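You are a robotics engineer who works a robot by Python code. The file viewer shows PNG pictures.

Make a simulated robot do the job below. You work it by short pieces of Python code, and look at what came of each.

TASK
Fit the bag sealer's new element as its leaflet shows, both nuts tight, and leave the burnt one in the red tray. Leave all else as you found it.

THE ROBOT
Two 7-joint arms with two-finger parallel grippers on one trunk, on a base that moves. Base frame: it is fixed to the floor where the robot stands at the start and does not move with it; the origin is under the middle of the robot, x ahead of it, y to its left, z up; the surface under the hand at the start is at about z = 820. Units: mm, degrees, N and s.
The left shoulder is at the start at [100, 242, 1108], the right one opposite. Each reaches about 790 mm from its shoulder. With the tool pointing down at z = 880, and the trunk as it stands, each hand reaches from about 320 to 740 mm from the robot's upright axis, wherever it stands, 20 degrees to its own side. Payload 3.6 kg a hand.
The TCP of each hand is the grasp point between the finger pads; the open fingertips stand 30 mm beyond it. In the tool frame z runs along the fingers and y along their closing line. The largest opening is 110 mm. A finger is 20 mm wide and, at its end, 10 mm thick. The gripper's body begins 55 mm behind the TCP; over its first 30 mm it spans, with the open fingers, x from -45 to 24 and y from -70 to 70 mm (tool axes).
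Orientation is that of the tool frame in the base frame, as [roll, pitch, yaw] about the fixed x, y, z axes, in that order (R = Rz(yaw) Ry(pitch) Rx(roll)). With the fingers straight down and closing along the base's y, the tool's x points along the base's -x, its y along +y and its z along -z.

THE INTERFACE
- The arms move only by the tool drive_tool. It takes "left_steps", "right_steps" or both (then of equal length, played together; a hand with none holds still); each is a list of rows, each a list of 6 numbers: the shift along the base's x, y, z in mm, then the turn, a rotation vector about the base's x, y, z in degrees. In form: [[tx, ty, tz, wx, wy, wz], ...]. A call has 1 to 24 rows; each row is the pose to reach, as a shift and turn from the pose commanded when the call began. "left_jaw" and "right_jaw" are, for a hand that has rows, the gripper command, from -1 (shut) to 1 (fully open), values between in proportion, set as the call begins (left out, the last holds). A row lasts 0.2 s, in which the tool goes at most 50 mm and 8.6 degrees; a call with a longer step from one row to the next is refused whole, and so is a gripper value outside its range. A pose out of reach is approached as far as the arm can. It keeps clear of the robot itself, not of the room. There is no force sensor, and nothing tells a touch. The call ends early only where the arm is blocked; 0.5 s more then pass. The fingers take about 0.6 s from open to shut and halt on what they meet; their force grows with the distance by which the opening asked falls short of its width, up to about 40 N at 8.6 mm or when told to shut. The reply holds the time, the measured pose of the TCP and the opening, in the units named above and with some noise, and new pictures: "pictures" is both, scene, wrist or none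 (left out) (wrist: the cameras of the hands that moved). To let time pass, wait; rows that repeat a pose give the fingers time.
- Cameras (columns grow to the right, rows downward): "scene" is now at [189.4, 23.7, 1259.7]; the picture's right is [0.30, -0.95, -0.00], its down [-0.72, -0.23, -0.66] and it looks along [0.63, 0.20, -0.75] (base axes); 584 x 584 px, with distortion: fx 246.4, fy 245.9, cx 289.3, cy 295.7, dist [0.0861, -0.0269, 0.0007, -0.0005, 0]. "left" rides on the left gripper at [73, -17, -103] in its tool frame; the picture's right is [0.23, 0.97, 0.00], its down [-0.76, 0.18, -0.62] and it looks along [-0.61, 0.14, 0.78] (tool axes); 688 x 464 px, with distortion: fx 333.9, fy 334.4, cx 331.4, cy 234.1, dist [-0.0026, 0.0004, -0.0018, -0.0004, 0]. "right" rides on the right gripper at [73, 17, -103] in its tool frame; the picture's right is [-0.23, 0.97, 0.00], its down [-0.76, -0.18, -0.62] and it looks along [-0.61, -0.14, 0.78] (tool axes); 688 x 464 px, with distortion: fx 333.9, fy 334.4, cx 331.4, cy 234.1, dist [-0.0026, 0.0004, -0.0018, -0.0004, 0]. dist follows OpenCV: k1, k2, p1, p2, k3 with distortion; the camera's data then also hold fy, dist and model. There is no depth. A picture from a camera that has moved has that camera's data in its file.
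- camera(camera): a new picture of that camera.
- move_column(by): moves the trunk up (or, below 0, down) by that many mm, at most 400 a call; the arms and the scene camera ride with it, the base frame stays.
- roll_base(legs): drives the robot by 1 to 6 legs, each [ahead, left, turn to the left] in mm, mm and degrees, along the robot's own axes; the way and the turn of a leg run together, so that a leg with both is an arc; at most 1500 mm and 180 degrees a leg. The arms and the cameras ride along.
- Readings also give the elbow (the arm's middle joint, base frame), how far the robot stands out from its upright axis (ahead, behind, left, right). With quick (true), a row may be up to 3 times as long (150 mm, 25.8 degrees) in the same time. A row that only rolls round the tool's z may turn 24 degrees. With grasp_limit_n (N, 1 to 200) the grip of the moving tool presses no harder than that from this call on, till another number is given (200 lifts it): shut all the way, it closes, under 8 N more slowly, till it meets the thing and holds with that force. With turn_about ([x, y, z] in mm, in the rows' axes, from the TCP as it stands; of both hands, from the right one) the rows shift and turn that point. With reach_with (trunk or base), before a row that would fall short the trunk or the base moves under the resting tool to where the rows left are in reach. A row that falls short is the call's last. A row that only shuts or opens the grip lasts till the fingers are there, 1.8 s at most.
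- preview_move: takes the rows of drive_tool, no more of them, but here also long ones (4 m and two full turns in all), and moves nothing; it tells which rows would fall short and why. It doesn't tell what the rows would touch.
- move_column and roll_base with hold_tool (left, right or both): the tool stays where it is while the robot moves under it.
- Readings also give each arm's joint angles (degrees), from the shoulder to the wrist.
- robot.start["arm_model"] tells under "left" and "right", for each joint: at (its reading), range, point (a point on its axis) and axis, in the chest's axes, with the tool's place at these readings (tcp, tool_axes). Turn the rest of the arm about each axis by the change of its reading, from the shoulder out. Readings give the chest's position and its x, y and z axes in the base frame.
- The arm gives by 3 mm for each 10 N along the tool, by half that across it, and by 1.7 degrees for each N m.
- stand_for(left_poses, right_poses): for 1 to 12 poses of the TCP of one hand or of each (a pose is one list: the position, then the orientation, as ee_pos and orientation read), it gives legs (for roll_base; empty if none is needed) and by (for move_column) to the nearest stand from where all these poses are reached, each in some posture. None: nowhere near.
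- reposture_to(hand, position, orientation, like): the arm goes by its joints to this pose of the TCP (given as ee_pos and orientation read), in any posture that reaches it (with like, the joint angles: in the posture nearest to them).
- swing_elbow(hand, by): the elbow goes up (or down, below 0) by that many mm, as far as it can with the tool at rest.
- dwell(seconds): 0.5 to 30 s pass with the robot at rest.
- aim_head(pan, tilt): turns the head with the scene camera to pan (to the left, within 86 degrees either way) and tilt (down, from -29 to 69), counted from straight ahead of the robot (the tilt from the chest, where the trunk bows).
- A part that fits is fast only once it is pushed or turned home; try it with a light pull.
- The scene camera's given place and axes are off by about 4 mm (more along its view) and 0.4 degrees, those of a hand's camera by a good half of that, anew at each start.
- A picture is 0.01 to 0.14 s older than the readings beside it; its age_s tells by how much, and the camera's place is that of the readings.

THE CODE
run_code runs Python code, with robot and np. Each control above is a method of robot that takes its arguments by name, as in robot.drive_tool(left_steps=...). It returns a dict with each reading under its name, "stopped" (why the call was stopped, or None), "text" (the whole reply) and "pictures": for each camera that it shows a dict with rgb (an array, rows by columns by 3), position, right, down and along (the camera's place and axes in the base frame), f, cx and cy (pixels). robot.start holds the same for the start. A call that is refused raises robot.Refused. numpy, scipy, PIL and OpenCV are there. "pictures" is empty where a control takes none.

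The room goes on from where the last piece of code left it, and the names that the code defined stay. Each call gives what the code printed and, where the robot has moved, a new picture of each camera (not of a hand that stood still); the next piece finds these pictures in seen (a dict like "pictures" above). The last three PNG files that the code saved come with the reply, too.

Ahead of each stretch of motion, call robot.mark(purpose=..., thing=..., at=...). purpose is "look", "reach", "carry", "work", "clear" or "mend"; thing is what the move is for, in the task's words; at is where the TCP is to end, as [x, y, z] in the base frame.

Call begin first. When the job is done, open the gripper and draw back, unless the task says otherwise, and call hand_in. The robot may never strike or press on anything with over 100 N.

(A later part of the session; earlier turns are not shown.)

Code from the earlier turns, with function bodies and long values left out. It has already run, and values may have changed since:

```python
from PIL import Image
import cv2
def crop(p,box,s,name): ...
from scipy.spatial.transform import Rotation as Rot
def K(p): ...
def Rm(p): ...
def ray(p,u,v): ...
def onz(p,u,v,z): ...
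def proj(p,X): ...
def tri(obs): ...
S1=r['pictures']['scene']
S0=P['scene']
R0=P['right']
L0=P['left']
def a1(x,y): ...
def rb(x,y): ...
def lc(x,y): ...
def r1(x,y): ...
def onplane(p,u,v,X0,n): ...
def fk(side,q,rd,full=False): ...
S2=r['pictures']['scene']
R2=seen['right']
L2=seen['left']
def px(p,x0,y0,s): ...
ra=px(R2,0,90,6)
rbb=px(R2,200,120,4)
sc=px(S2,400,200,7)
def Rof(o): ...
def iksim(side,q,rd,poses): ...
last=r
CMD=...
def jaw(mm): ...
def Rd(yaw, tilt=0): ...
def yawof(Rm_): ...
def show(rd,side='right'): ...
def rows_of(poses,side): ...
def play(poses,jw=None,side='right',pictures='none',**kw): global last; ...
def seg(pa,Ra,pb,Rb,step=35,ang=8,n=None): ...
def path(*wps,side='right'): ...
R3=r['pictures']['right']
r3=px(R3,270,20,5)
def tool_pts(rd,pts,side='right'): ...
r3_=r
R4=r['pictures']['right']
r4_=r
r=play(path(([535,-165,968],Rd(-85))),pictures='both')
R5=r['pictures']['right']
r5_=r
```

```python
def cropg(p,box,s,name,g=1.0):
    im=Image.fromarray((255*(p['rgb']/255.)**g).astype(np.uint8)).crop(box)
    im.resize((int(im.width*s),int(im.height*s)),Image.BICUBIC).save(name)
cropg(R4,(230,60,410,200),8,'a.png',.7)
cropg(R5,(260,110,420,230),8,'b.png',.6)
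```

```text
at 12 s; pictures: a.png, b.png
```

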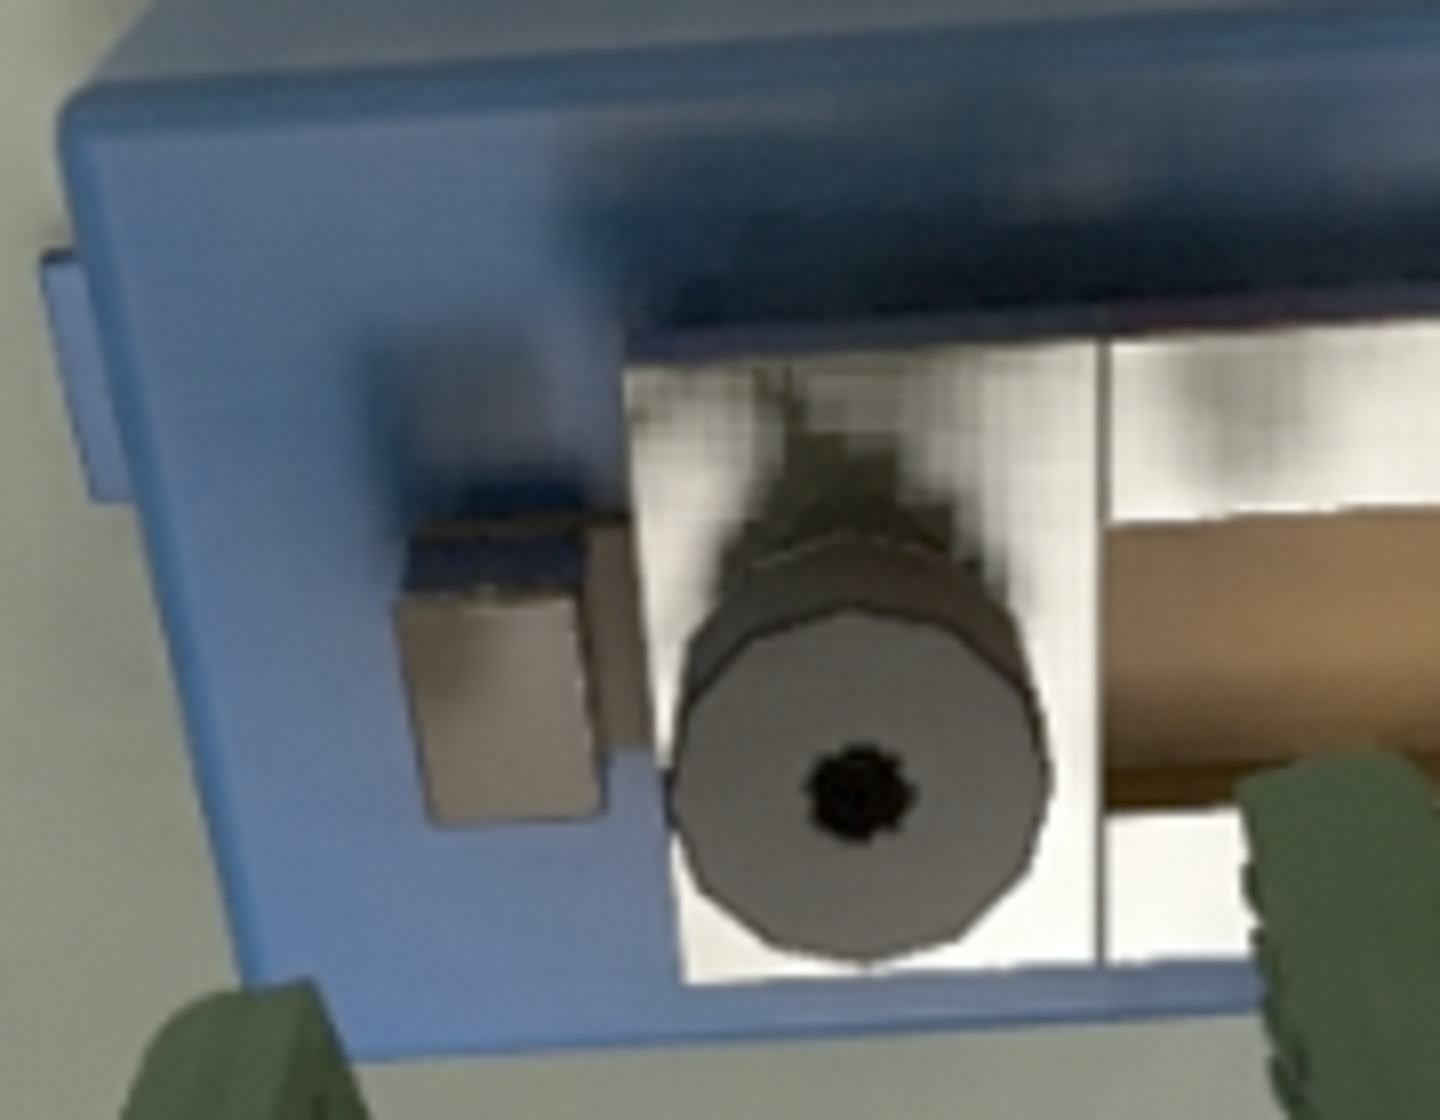

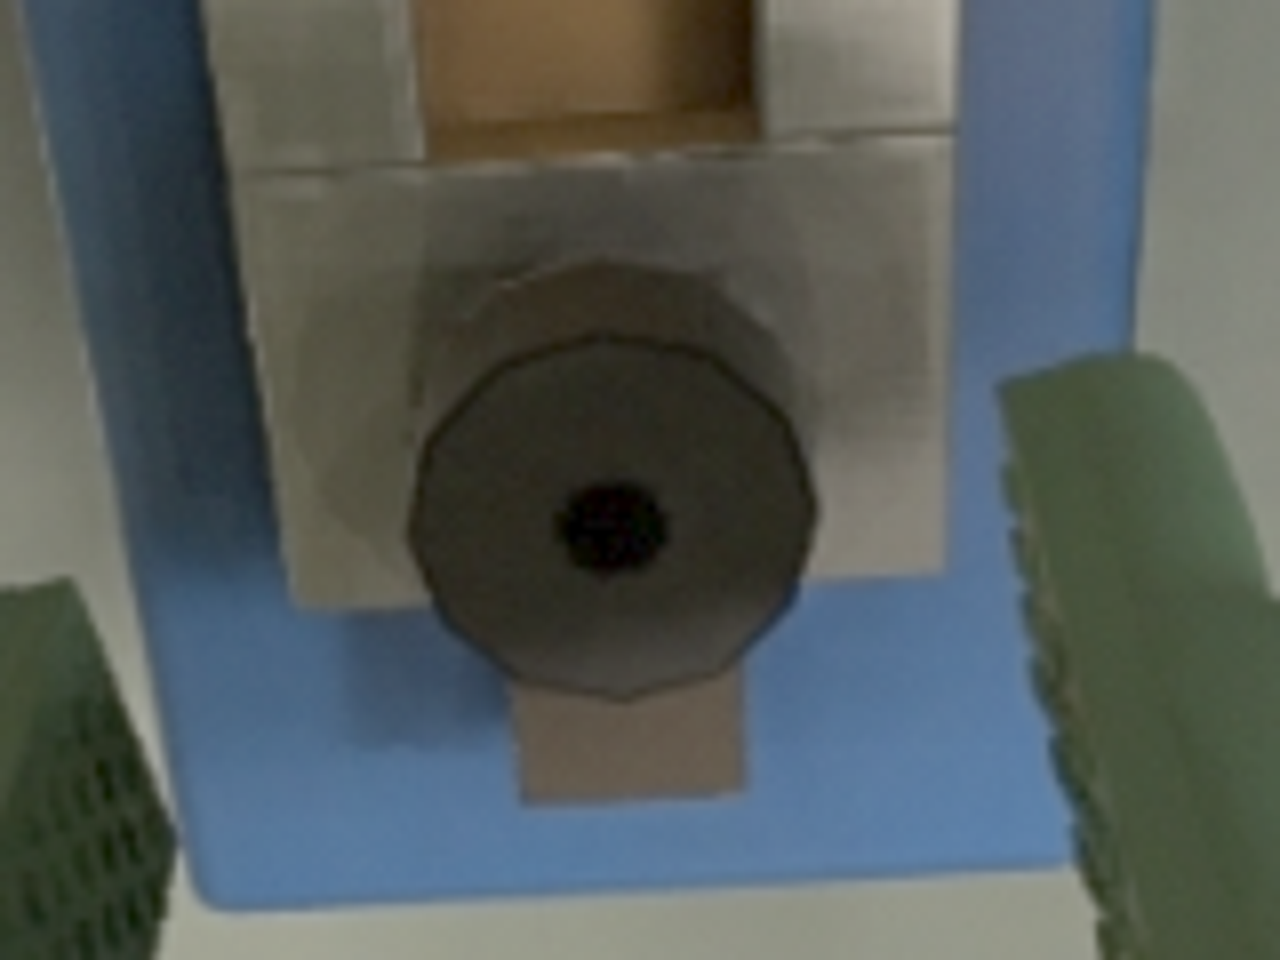

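```python
from scipy.optimize import least_squares
r4=px(R4,230,60,8);r5=px(R5,260,110,8);r4f=px(R4,0,0,2);r5f=px(R5,0,0,2);s2f=px(S2,0,0,2);s1f=px(S1,0,0,2);s0f=px(S0,0,0,2)
s1c=px(S1,0,280,6);s0c=px(S0,225,260,8)
OBS={
'nutL':[ra(623,653),r1(1092,512),r3(408,869),r4(861,794),r5(613,527),a1(331,468),s2f(707,600),s0f(908,609)],
'screw':[ra(1282,390),r1(1354,270),r3(347,145),a1(146,741)],
'frFL':[ra(735,453),r1(1140,387),r3(221,722),r4(686,986),r5(945,571)],
'frBL':[ra(832,724),r3(577,686),r4(624,368),r5(293,609)],
'seamF':[ra(497,441),r3(252,928),r4(1100,963),r5(957,131)],
'seamB':[r3(581,902),r4(1103,341),r5(234,176)],
'blkF':[ra(887,556),r3(318,583),r4(430,826),r5(745,791)],
'blkB':[ra(918,655),r3(457,572),r4(397,598),r5(522,805)],
'holeR':[rbb(470,350),rb(226,932),r4f(122,47),r5f(575,569),s0c(980,234)],
'holeL':[rbb(1263,124),rb(1261,486),lc(1073,675),s1c(430,656),s0c(211,240)],
'nutR':[sc(491,616),a1(1010,296),r1(241,603)],
'padbot':[sc(935,216),(S1,370+234/6-.5,100+643/6-.5)],
}
def kind(p): return 'scene' if p['f']<300 else ('left' if any(p is x for x in LEFTS) else 'right')
LEFTS=[L0,L2]
def adj(p,d):
    q=dict(p);Rc=Rm(p);q['position']=np.array(p['position'])+Rc@d[:3];Rn=Rc@Rot.from_rotvec(np.radians(d[3:])).as_matrix()
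    q['right'],q['down'],q['along']=Rn.T;return q
# nominal right camera in the tool frame
Rt0=Rof(robot.start['right_orientation'])
def axes(right,along):
    a=np.array(along,float);a/=np.linalg.norm(a);x=np.array(right,float);x-=a*(x@a);x/=np.linalg.norm(x);return np.stack([x,np.cross(a,x),a],1)
Rs=[Rof(rd['right_orientation']).T@Rm(p) for rd,p in ((robot.start,R0),(r3_,R3),(r4_,R4),(r5_,R5))]
ps=[Rof(rd['right_orientation']).T@(p['position']-np.array(rd['right_ee_pos'])) for rd,p in ((robot.start,R0),(r3_,R3),(r4_,R4),(r5_,R5))]
print(np.array(ps));print([Rot.from_matrix(x.T@Rs[0]).as_rotvec(degrees=True).round(2).tolist() for x in Rs])
Rct=Rot.from_matrix(np.array(Rs)).mean().as_matrix()
TC=dict(R0);TC['position']=np.array([73,17,-103.]);TC['right'],TC['down'],TC['along']=Rct.T
def ba(OBS,verbose=True):
    names=list(OBS);pics=[]
    for n in names:
        for o in OBS[n]:
            if not any(o[0] is p for p in pics): pics.append(o[0])
    idx=lambda p:[i for i,x in enumerate(pics) if x is p][0]
    X0=np.array([tri(OBS[n])[0] for n in names]);mi={'right':0,'left':1,'scene':2}
    nP=len(pics)
    def un(x): return x[:18].reshape(3,6),x[18:18+6*nP].reshape(nP,6),x[18+6*nP:].reshape(-1,3)
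    by=[[(j,o[1],o[2]) for j,n in enumerate(names) for o in OBS[n] if o[0] is p] for p in pics]
    def res(x,split=False):
        M,D,X=un(x);out=[]
        for i,p in enumerate(pics):
            q=adj(p,M[mi[kind(p)]]+D[i]);b=np.array(by[i]);out.append((proj(q,X[b[:,0].astype(int)])-b[:,1:]).ravel()/0.4)
        if split: return out
        out.append((M/np.array([[2.5]*3+[.3]*3,[2.5]*3+[.3]*3,[4]*3+[.4]*3])).ravel())
        out.append((D/np.array([.6]*3+[.1]*3)).ravel())
        return np.concatenate(out)
    s=least_squares(res,np.r_[np.zeros(18+6*nP),X0.ravel()],loss='soft_l1',f_scale=2)
    M,D,X=un(s.x)
    if verbose:
        print('mount',np.round(M,2).tolist(),'cost',s.cost)
        for i,p in enumerate(pics): print(kind(p),p['position'],np.round(D[i],2).tolist(),'rms',np.round(.4*np.sqrt(np.mean(res(s.x,True)[i]**2)),2))
        for n,x in zip(names,X): print(n,x)
    return dict(zip(['right','left','scene'],M)),dict(zip(names,X)),{id(p):D[i] for i,p in enumerate(pics)}
MT,PT,DD=ba(OBS)
def cal(p): return adj(p,MT[kind(p)]+DD.get(id(p),0))
tc=adj(TC,MT['right']);print(tc['position'])
print(proj(tc,[[10,26,30],[-10,26,30],[10,-26,30],[-10,-26,30]]), 'obs (385,157) (268.2,181.8) (282,215)')
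```

```text
[[  72.8   16.2 -102.1]
 [  72.8   17.1 -101.9]
 [  74.4   19.1 -103.2]
 [  73.3   16.5 -103.8]]
[[0.0, 0.0, 0.0], [-0.07, -0.11, -0.02], [0.06, -0.12, -0.24], [0.1, -0.0, -0.15]]
mount [[0.57, -3.32, -4.33, -0.05, -0.11, 0.09], [-0.18, -1.09, 0.02, 0.1, -0.02, 0.01], [-0.69, 2.96, -1.06, -0.12, -0.18, 0.28]] cost 23.645954941914614
right [ 387.1   34.6 1161.2] [0.02, 0.13, -0.39, -0.02, -0.0, 0.01] rms 0.17
right [ 333.2  -58.3 1161.2] [0.31, 0.34, -0.16, -0.05, 0.02, 0.01] rms 0.26
right [ 540.8  -53.4 1102.9] [-0.06, 0.49, 0.05, -0.05, -0.01, 0.01] rms 0.19
right [ 607.8 -171.8 1085.8] [-0.71, -0.38, -0.02, 0.02, -0.0, -0.08] rms 0.24
right [ 524.8 -240.6 1073. ] [0.41, -0.88, 0.33, 0.11, -0.01, 0.06] rms 0.24
scene [ 188.5  -34.7 1265. ] [-0.28, -0.06, 0.13, 0.04, -0.04, 0.03] rms 0.24
scene [ 240.2   27.  1264.9] [0.0, 0.06, 0.17, -0.02, -0.04, -0.0] rms 0.21
scene [ 189.4   23.7 1259.7] [0.26, 0.07, -0.33, -0.03, 0.08, -0.01] rms 0.27
left [ 306.4  207.4 1099.7] [-0.01, -0.06, 0.0, 0.01, -0.0, 0.0] rms 0.02
nutL [ 532.2 -163.2  920.3]
screw [537.5 -97.  824.6]
frFL [ 510.  -146.5  903.1]
frBL [ 557.  -150.7  902.8]
seamF [ 507.3 -179.   903.6]
seamB [ 554.2 -183.2  903.8]
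blkF [ 526.5 -130.2  903.8]
blkB [ 543.7 -131.9  903.8]
holeR [610.1  13.2 822. ]
holeL [539.4 231.3 823.3]
nutR [ 513.8 -394.3  918.6]
padbot [ 514.7 -441.4 1035.9]
[  78.    18.8 -104.3]
[[383.6 157. ]
 [389.3 195.3]
 [270.3 181.1]
 [284.1 215.9]] obs (385,157) (268.2,181.8) (282,215)
at 12 s; pictures: none, as the robot has not moved
```

```python
PCT=np.array([73.2,17.1,-102.8])
def snap(cam='right',n=8):
    L=[robot.camera(camera=cam)['pictures'][cam] for i in range(n)]
    q=dict(L[0]);q['rgb']=np.mean([p['rgb'] for p in L],0).round().astype(np.uint8)
    q['position']=np.mean([p['position'] for p in L],0)
    Rr=Rot.from_matrix(np.array([Rm(p) for p in L])).mean().as_matrix();q['right'],q['down'],q['along']=Rr.T
    q['sd']=np.std([p['position'] for p in L],0)
    if cam=='right':
        Rt=Rr@Rct.T;q['Rt']=Rt;q['tcp']=q['position']-Rt@PCT
        print('tcp',q['tcp'].round(2).tolist(),'ori',Rot.from_matrix(Rt).as_euler('xyz',degrees=True).round(2).tolist(),'minus cmd',(q['tcp']-CMD['right'][0]).round(2).tolist(),Rot.from_matrix(Rt@CMD['right'][1].T).as_rotvec(degrees=True).round(2).tolist(),'sd',q['sd'].round(2).tolist())
    return q
R5b=snap()
print(onz(cal(R5b),*r5(613,527)[1:],920.3))
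```

```text
tcp [535.31, -166.16, 970.21] ori [179.73, 0.07, -85.27] minus cmd [0.31, -1.16, 2.21] [0.05, 0.28, -0.27] sd [0.0, 0.0, 0.0]
[ 532.8 -161.9  920.3]
at 12 s; pictures: none, as the robot has not moved
```

```python
CMD['right'][0]=CMD['right'][0]+np.array([.4,-1.9,1.1])
def info(p):
    Rt=Rm(p)@Rct.T;t=p['position']-Rt@PCT
    print('  cam-tcp',t.round(2).tolist(),'minus cmd',(t-CMD['right'][0]).round(2).tolist(),Rot.from_matrix(Rt@CMD['right'][1].T).as_rotvec(degrees=True).round(2).tolist());return t,Rt
def blob(p,u,v,rad=9,dark=True):
    g=p['rgb'].astype(float).mean(2);u0,v0=int(round(u)),int(round(v))
    for it in range(3):
        w=g[v0-rad:v0+rad+1,u0-rad:u0+rad+1];yy,xx=np.mgrid[-rad:rad+1,-rad:rad+1];m=xx**2+yy**2<=rad*rad
        ring=m&(xx**2+yy**2>=(rad-1.5)**2);bg=np.median(w[ring]);d=(bg-w) if dark else (w-bg)
        pk=np.percentile(d[m],92);wt=np.clip((d-.3*pk)/(.4*pk),0,1)*m
        u=u0+(wt*xx).sum()/wt.sum();v=v0+(wt*yy).sum()/wt.sum();u0,v0=int(round(u)),int(round(v))
    return u,v
def intool(u,v,zt_): return onz(tc,u,v,zt_)
NL=np.array([532.2,-163.1,920.3])
r=play(path(([NL[0],NL[1],936.5],Rd(-109.6),10)),jw=44,pictures='wrist');R6=r['pictures']['right'];info(R6)
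u,v=blob(R6,*proj(cal(R6),NL)[0],12);print(u,v,onz(cal(R6),u,v,920.3),intool(u,v,16.2))
cropg(R6,(230,110,450,290),6,'a.png',.7)
```

```text
t 13.3 stopped None pos [530.8, -162.0, 935.5] ori [-179.8, -0.1, -109.9] open 44.2 
  q [95.8, 64.2, -78.0, 123.7, -129.9, 119.0, 140.8] elbow [411.3, -422.7, 1091.6] cmd [ 532.2 -163.1  936.5]
  cam-tcp [530.92, -162.33, 935.99] minus cmd [-1.28, 0.77, -0.51] [-0.26, -0.1, -0.25]
327.9901600629756 205.4837750371731 [ 531.6 -163.3  920.3] [-0.  -1.2 16.2]
at 13 s; pictures: scene, right, a.png
```

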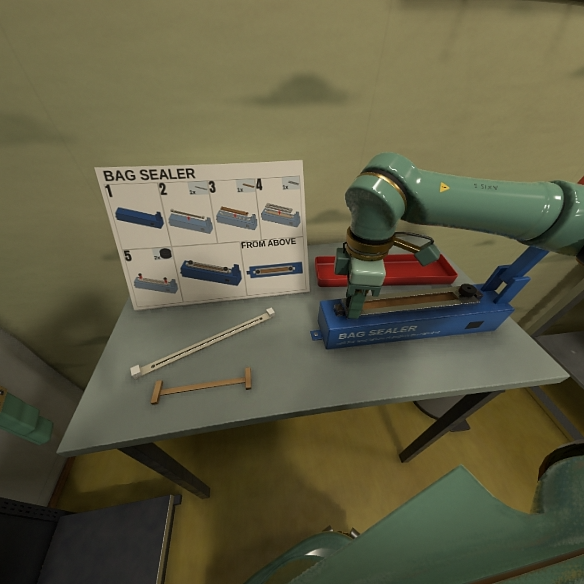

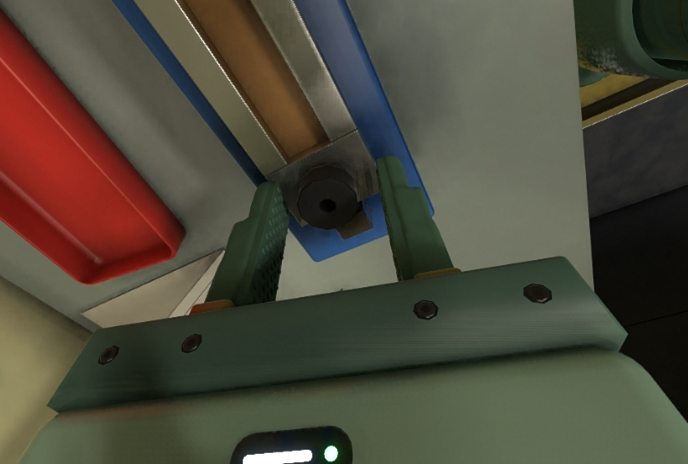

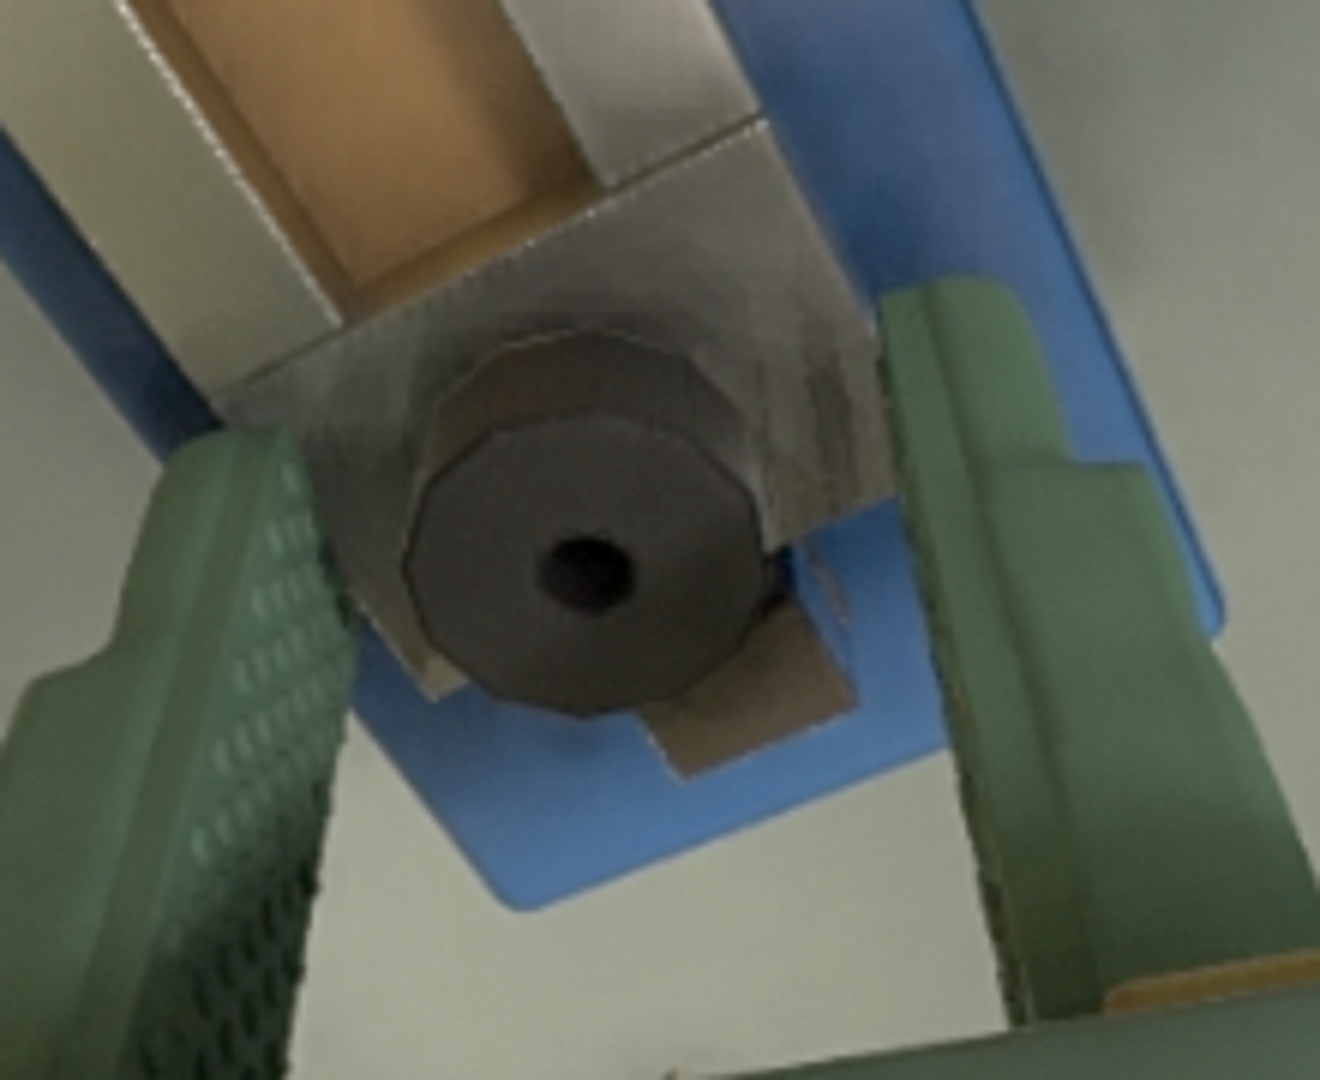

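```python
def roll(deg,step=20,dz=0):
    p,Rr=CMD['right'];n=int(np.ceil(abs(deg)/step))
    return [(p+[0,0,dz*s],Rot.from_euler('z',deg*s,degrees=True).as_matrix()@Rr) for s in np.arange(1,n+1)/n]
def playroll(deg,step=20,dz=0,jw=None,pictures='none',**kw):
    global last
    n=int(np.ceil(abs(deg)/step));p,Rr=CMD['right']
    rows=[[0,0,float(dz*s),0,0,float(deg*s)] for s in np.arange(1,n+1)/n]
    a=dict(right_steps=rows)
    if jw is not None:a['right_jaw']=jaw(jw)
    if pictures!='none':a['pictures']=pictures
    last=robot.drive_tool(**a,**kw)
    CMD['right']=[p+[0,0,dz],Rot.from_euler('z',deg,degrees=True).as_matrix()@Rr]
    if last['stopped']:print(last['text'])
    show(last);return last
robot.mark(purpose="work",thing="left nut",at=[532.5,-163.3,937])
r=play([(CMD['right'][0]+[.5,-.2,0],CMD['right'][1])],jw=0,pictures='wrist');R7=r['pictures']['right'];info(R7)
r=playroll(300,pictures='wrist');R8=r['pictures']['right'];info(R8)
for p in (R7,R8):
    u,v=blob(p,330,205,12);print(u,v,intool(u,v,16))
cropg(R7,(230,110,450,290),5,'a.png',.7);cropg(R8,(230,110,450,290),5,'b.png',.7)
```

```text
t 13.9 stopped None pos [530.7, -162.6, 936.9] ori [-179.8, -0.1, -109.8] open 25.1 
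  q [95.8, 64.4, -78.0, 123.6, -129.9, 118.9, 140.6] elbow [410.3, -425.7, 1093.5] cmd [ 532.7 -163.3  936.5]
  cam-tcp [531.63, -163.12, 936.08] minus cmd [-1.07, 0.18, -0.42] [-0.12, -0.16, -0.17]
t 17.5 stopped None pos [530.8, -162.4, 937.9] ori [-179.9, -0.2, -169.4] open 25.1 
  q [123.2, 63.4, -110.2, 123.3, -114.6, 100.7, -151.5] elbow [405.9, -421.3, 1154.2] cmd [ 532.7 -163.3  936.5]
  cam-tcp [532.28, -164.33, 935.95] minus cmd [-0.42, -1.03, -0.55] [-0.1, 0.12, 0.2]
330.0191148360535 205.5627113659756 [-0.1 -0.3 16. ]
329.67620998855864 204.93047388446905 [ 0.2 -0.4 16. ]
at 17 s; pictures: scene, right, a.png, b.png
```

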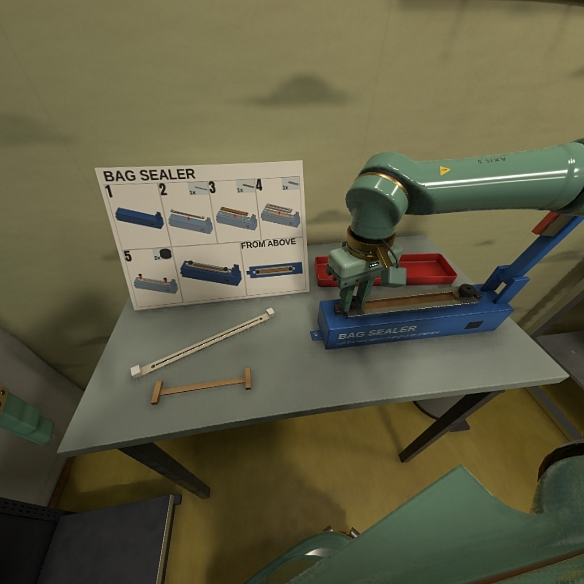

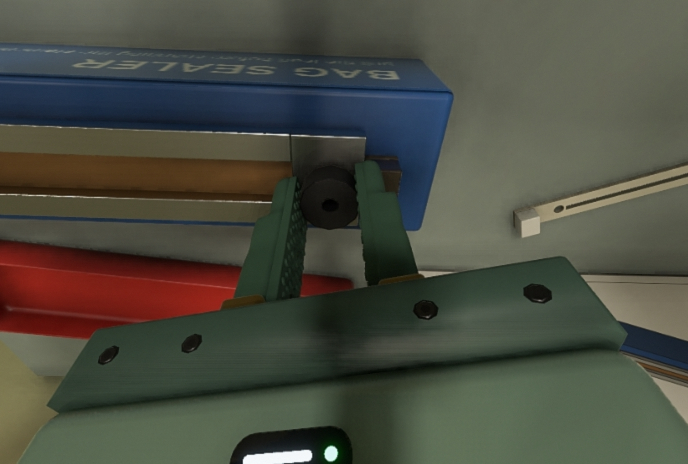

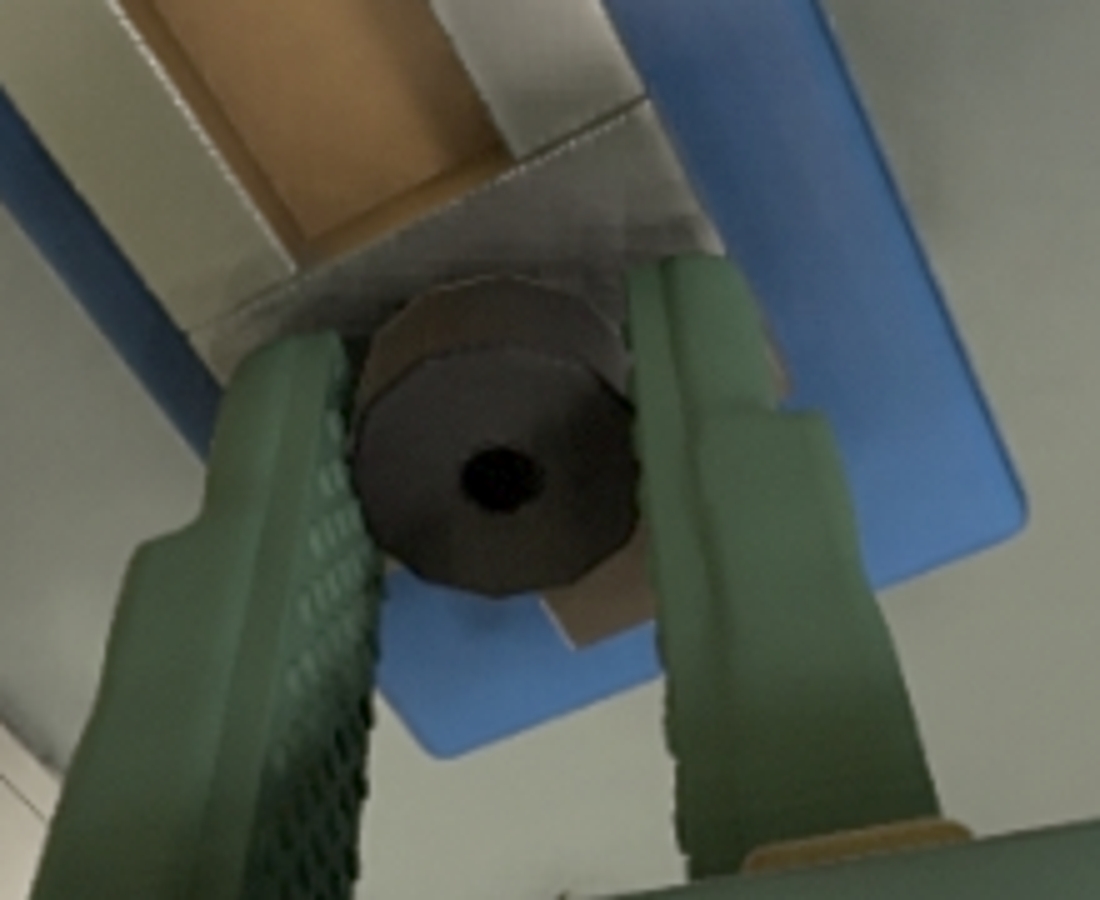

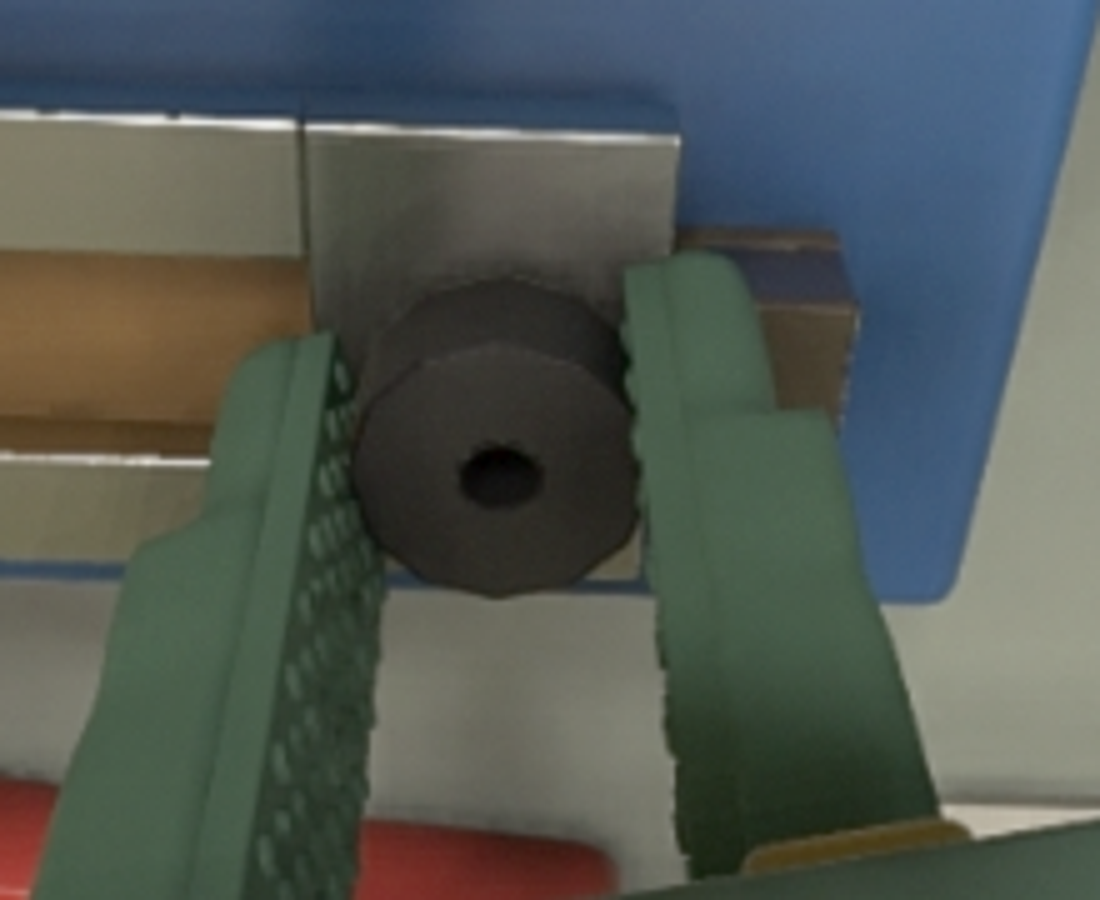

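```python
r=play([(CMD['right'][0]+[0,0,4],CMD['right'][1])],pictures='wrist');R9=r['pictures']['right'];info(R9)
u,v=blob(R9,330,205,12);print(u,v,intool(u,v,16))
def shift(pa,pb,box):
    x0,y0,x1,y1=box
    a=cv2.cvtColor(pa['rgb'],cv2.COLOR_RGB2GRAY).astype(np.float32);b=cv2.cvtColor(pb['rgb'],cv2.COLOR_RGB2GRAY).astype(np.float32)
    t=a[y0:y1,x0:x1];m=25;X0,Y0=max(0,x0-m),max(0,y0-m);res=cv2.matchTemplate(b[Y0:y1+m,X0:x1+m],t,cv2.TM_CCOEFF_NORMED)
    j,i=np.unravel_index(res.argmax(),res.shape)
    f=lambda l,c,r_:.5*(l-r_)/(l-2*c+r_)
    try: di=f(*res[j,i-1:i+2]);dj=f(*res[j-1:j+2,i])
    except Exception: di=dj=0
    return round(X0+i+di-x0,2),round(Y0+j+dj-y0,2),round(float(res.max()),2)
print(shift(R8,R9,(280,125,372,152)),shift(R8,R9,(400,50,460,110)))
cropg(R9,(230,110,450,290),5,'b.png',.7)
```

```text
t 17.9 stopped None pos [530.8, -162.4, 937.9] ori [-180.0, -0.2, -169.4] open 25.1 
  q [123.3, 63.6, -110.2, 123.5, -114.6, 100.8, -151.5] elbow [405.0, -422.8, 1156.4] cmd [ 532.7 -163.3  940.5]
  cam-tcp [532.27, -164.43, 935.94] minus cmd [-0.43, -1.13, -4.56] [-0.09, 0.13, 0.19]
329.70238223854795 204.95138288677614 [ 0.2 -0.4 16. ]
(np.float64(0.19), np.float64(-0.02), 1.0) (np.float64(0.01), np.float64(0.09), 0.99)
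at 18 s; pictures: scene, b.png
```

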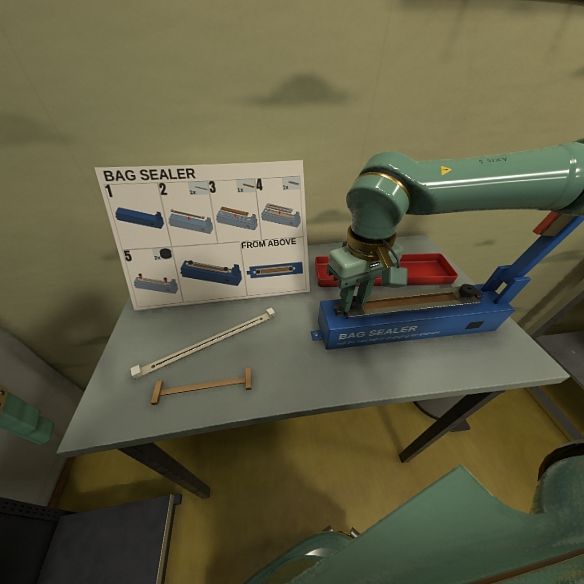

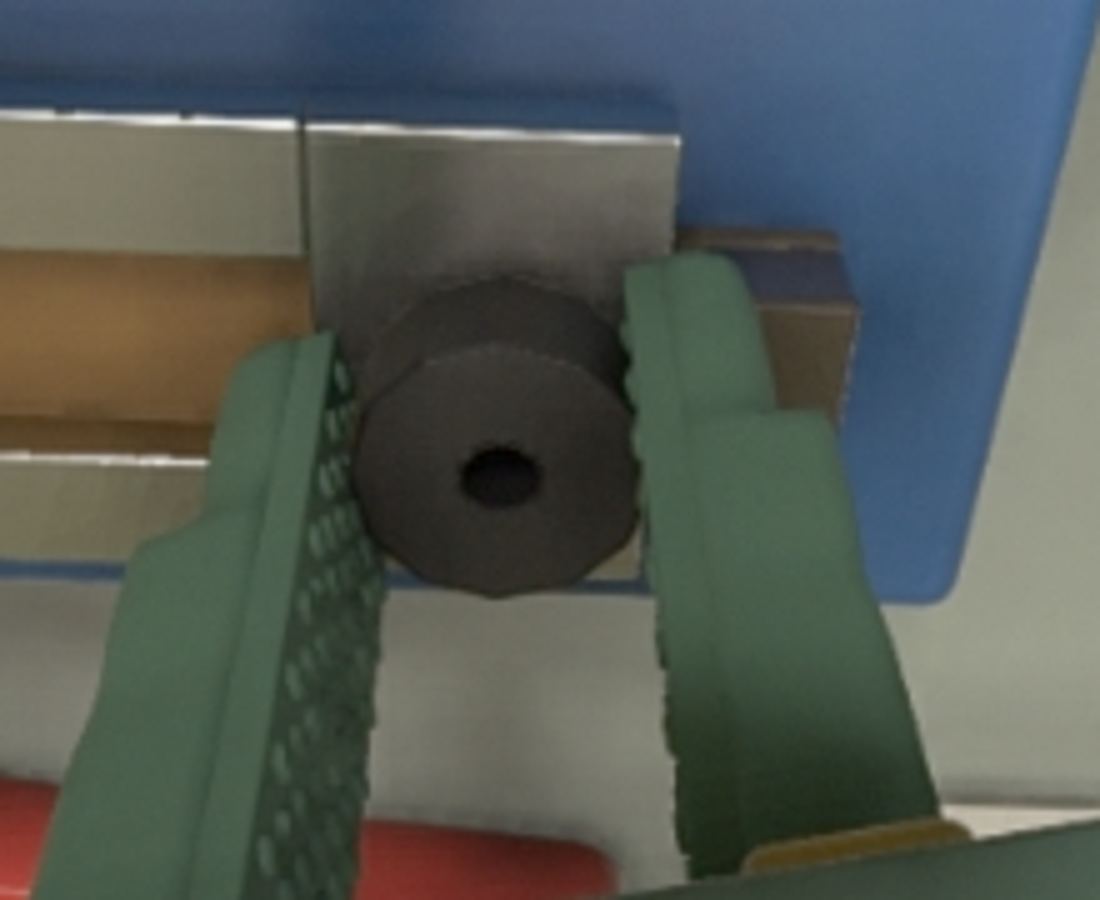

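```python
def grip(mm,**kw): return play([(CMD['right'][0],CMD['right'][1])],jw=mm,**kw)
grip(38)
r=playroll(-300,step=23.5,dz=-3.5)
r=grip(0,pictures='wrist');Ra=r['pictures']['right'];info(Ra);u,v=blob(Ra,330,205,12);print(u,v,intool(u,v,16))
r=playroll(150,dz=3,pictures='wrist');Rb=r['pictures']['right'];info(Rb)
```

```text
t 18.6 stopped None pos [529.9, -162.4, 940.0] ori [179.9, -0.1, -169.8] open 38.3 
  q [123.5, 63.4, -110.0, 123.4, -114.3, 101.2, -151.5] elbow [405.1, -422.8, 1158.3] cmd [ 532.7 -163.3  940.5]
t 21.8 stopped None pos [531.8, -162.2, 935.5] ori [180.0, 0.0, -110.0] open 38.3 
  q [94.8, 64.4, -76.9, 123.4, -130.0, 119.2, 140.4] elbow [404.2, -424.8, 1092.0] cmd [ 532.7 -163.3  937. ]
t 22.3 stopped None pos [530.4, -162.3, 936.7] ori [179.8, 0.1, -109.6] open 25.3 
  q [94.9, 64.3, -77.0, 123.2, -129.9, 119.3, 139.9] elbow [409.1, -423.3, 1090.6] cmd [ 532.7 -163.3  937. ]
  cam-tcp [534.12, -162.28, 935.44] minus cmd [1.42, 1.02, -1.56] [0.01, 0.09, -0.02]
330.00390283291836 206.2038220846511 [-0.5 -0.4 16. ]
t 24.4 stopped None pos [530.2, -162.5, 937.1] ori [179.9, 0.3, 40.4] open 25.3 
  q [111.0, 64.4, -96.1, 123.2, -121.2, 108.8, -4.6] elbow [410.3, -425.6, 1129.1] cmd [ 532.7 -163.3  940. ]
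  cam-tcp [531.3, -163.38, 936.36] minus cmd [-1.4, -0.08, -3.64] [-0.16, 0.14, -0.01]
at 24 s; pictures: scene, right
```

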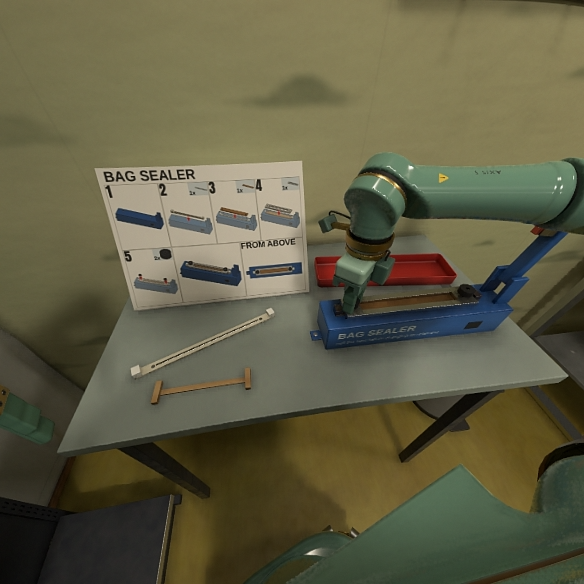

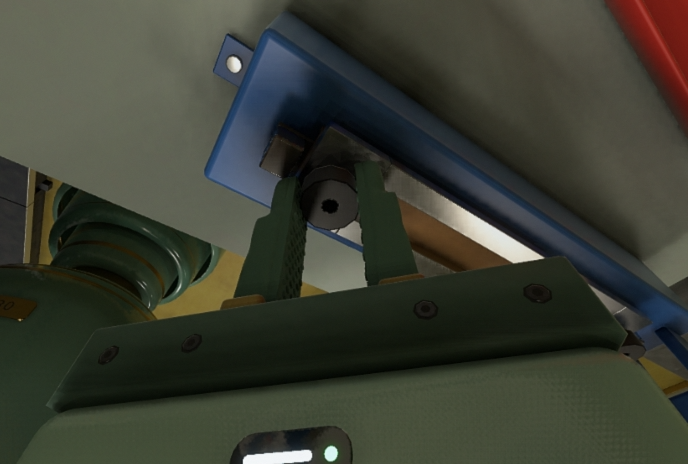

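```python
r=playroll(150,dz=1,pictures='wrist');Rc_=r['pictures']['right'];info(Rc_)
print(shift(R8,Rc_,(280,125,372,152)),shift(R8,Rc_,(400,50,460,110)),blob(Rc_,330,205,12))
cropg(Rc_,(230,110,450,290),5,'b.png',.7)
```

```text
t 26.3 stopped None pos [531.2, -163.5, 937.6] ori [179.9, 0.1, -169.6] open 25.3 
  q [122.6, 63.6, -109.7, 123.3, -114.8, 100.8, -151.6] elbow [403.7, -423.1, 1156.2] cmd [ 532.7 -163.3  941. ]
  cam-tcp [532.75, -163.7, 938.5] minus cmd [0.05, -0.4, -2.5] [0.02, 0.08, 0.05]
(np.float64(-14.74), np.float64(-1.01), 0.89) (np.float64(-0.78), np.float64(-0.65), 0.98) (np.float64(329.63112924245), np.float64(205.46351634653522))
at 26 s; pictures: scene, right, b.png
```

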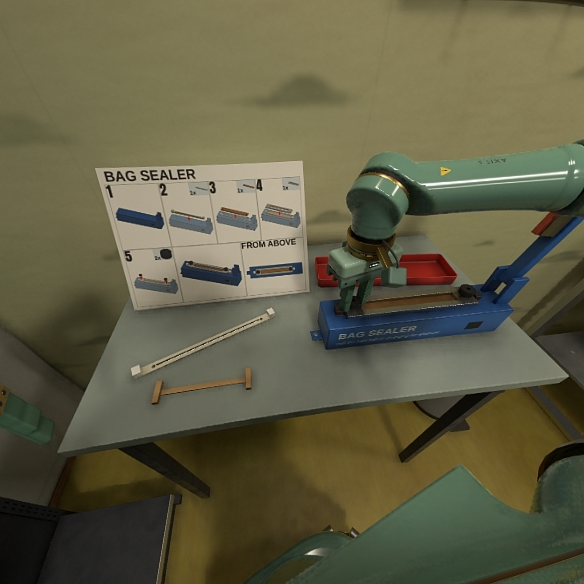

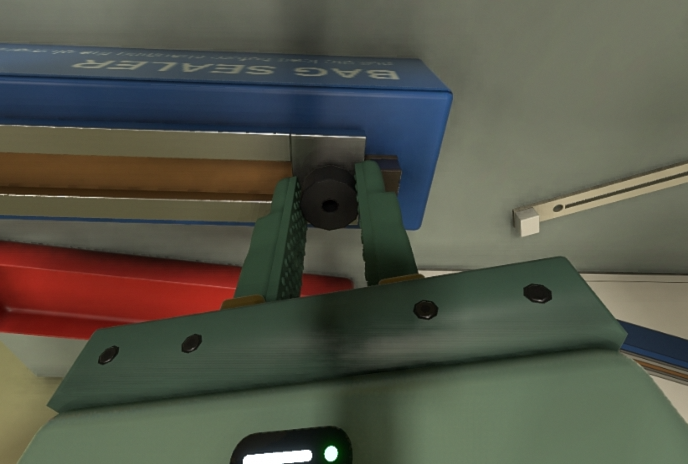

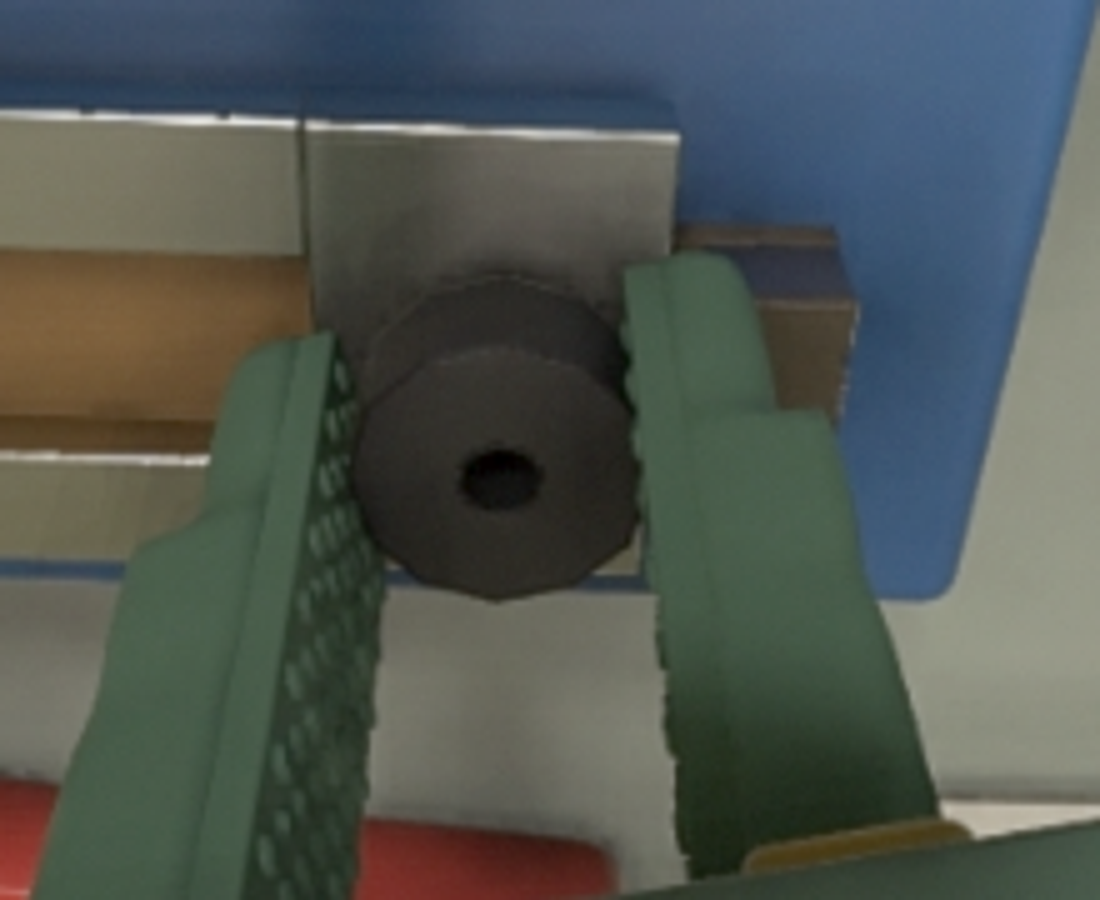

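```python
grip(38)
r=playroll(-300,step=23.5,dz=-3)
r=grip(0,pictures='wrist');Ra=r['pictures']['right'];info(Ra);u,v=blob(Ra,330,205,12);print(u,v,intool(u,v,16))
r=playroll(150,dz=3.5,pictures='wrist');Rb=r['pictures']['right'];info(Rb)
```

```text
t 27.0 stopped None pos [532.4, -164.1, 941.2] ori [179.9, 0.1, -169.5] open 38.1 
  q [123.0, 63.7, -109.5, 123.1, -114.5, 101.3, -152.3] elbow [403.6, -421.2, 1157.5] cmd [ 532.7 -163.3  941. ]
t 30.1 stopped None pos [531.0, -163.0, 938.6] ori [180.0, 0.1, -110.0] open 38.1 
  q [96.6, 64.5, -78.3, 123.6, -129.3, 118.8, 140.8] elbow [409.9, -424.5, 1092.1] cmd [ 532.7 -163.3  938. ]
t 30.6 stopped None pos [531.1, -162.9, 938.1] ori [-179.9, 0.1, -110.0] open 25.1 
  q [96.6, 64.5, -78.3, 123.7, -129.4, 118.8, 140.9] elbow [409.9, -424.5, 1092.1] cmd [ 532.7 -163.3  938. ]
  cam-tcp [532.05, -162.83, 937.37] minus cmd [-0.65, 0.47, -0.63] [-0.15, -0.19, -0.39]
329.96500282235303 205.35368115474557 [-0.  -0.3 16. ]
t 32.7 stopped None pos [530.9, -163.5, 938.6] ori [-179.8, 0.3, 40.5] open 25.1 
  q [110.5, 64.8, -94.8, 123.4, -121.2, 109.6, -5.2] elbow [407.8, -425.8, 1128.1] cmd [ 532.7 -163.3  941.5]
  cam-tcp [531.72, -163.78, 938.04] minus cmd [-0.98, -0.48, -3.46] [0.02, 0.22, 0.07]
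at 33 s; pictures: scene, right
```

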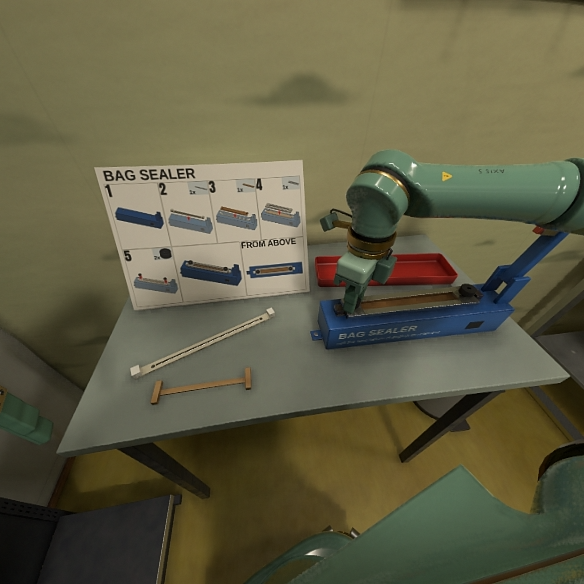

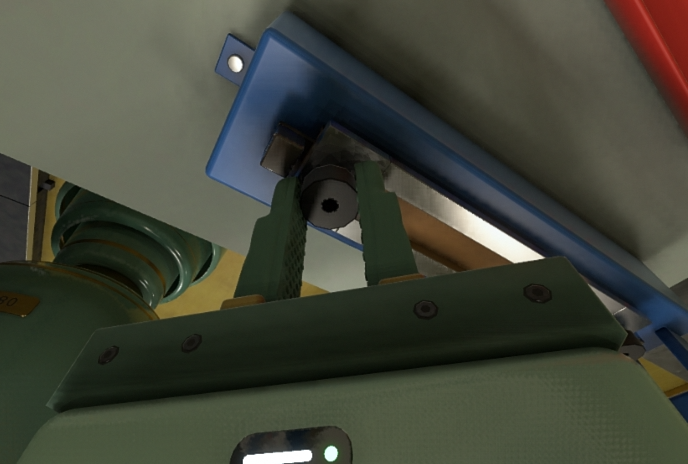

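```python
r=playroll(150,dz=1,pictures='wrist');Rc_=r['pictures']['right'];info(Rc_)
print(shift(R8,Rc_,(400,50,460,110)),blob(Rc_,330,205,12))
cropg(Rc_,(230,110,450,290),5,'b.png',.7)
```

```text
t 34.8 stopped None pos [531.4, -163.3, 939.0] ori [179.9, 0.0, -169.4] open 25.1 
  q [124.5, 63.7, -110.6, 123.6, -114.0, 100.9, -151.7] elbow [403.9, -425.8, 1159.5] cmd [ 532.7 -163.3  942.5]
  cam-tcp [531.86, -163.88, 939.4] minus cmd [-0.84, -0.58, -3.1] [0.02, 0.08, 0.14]
(np.float64(-1.01), np.float64(-1.42), 0.98) (np.float64(329.6286057564513), np.float64(204.68826487756644))
at 35 s; pictures: scene, right, b.png
```

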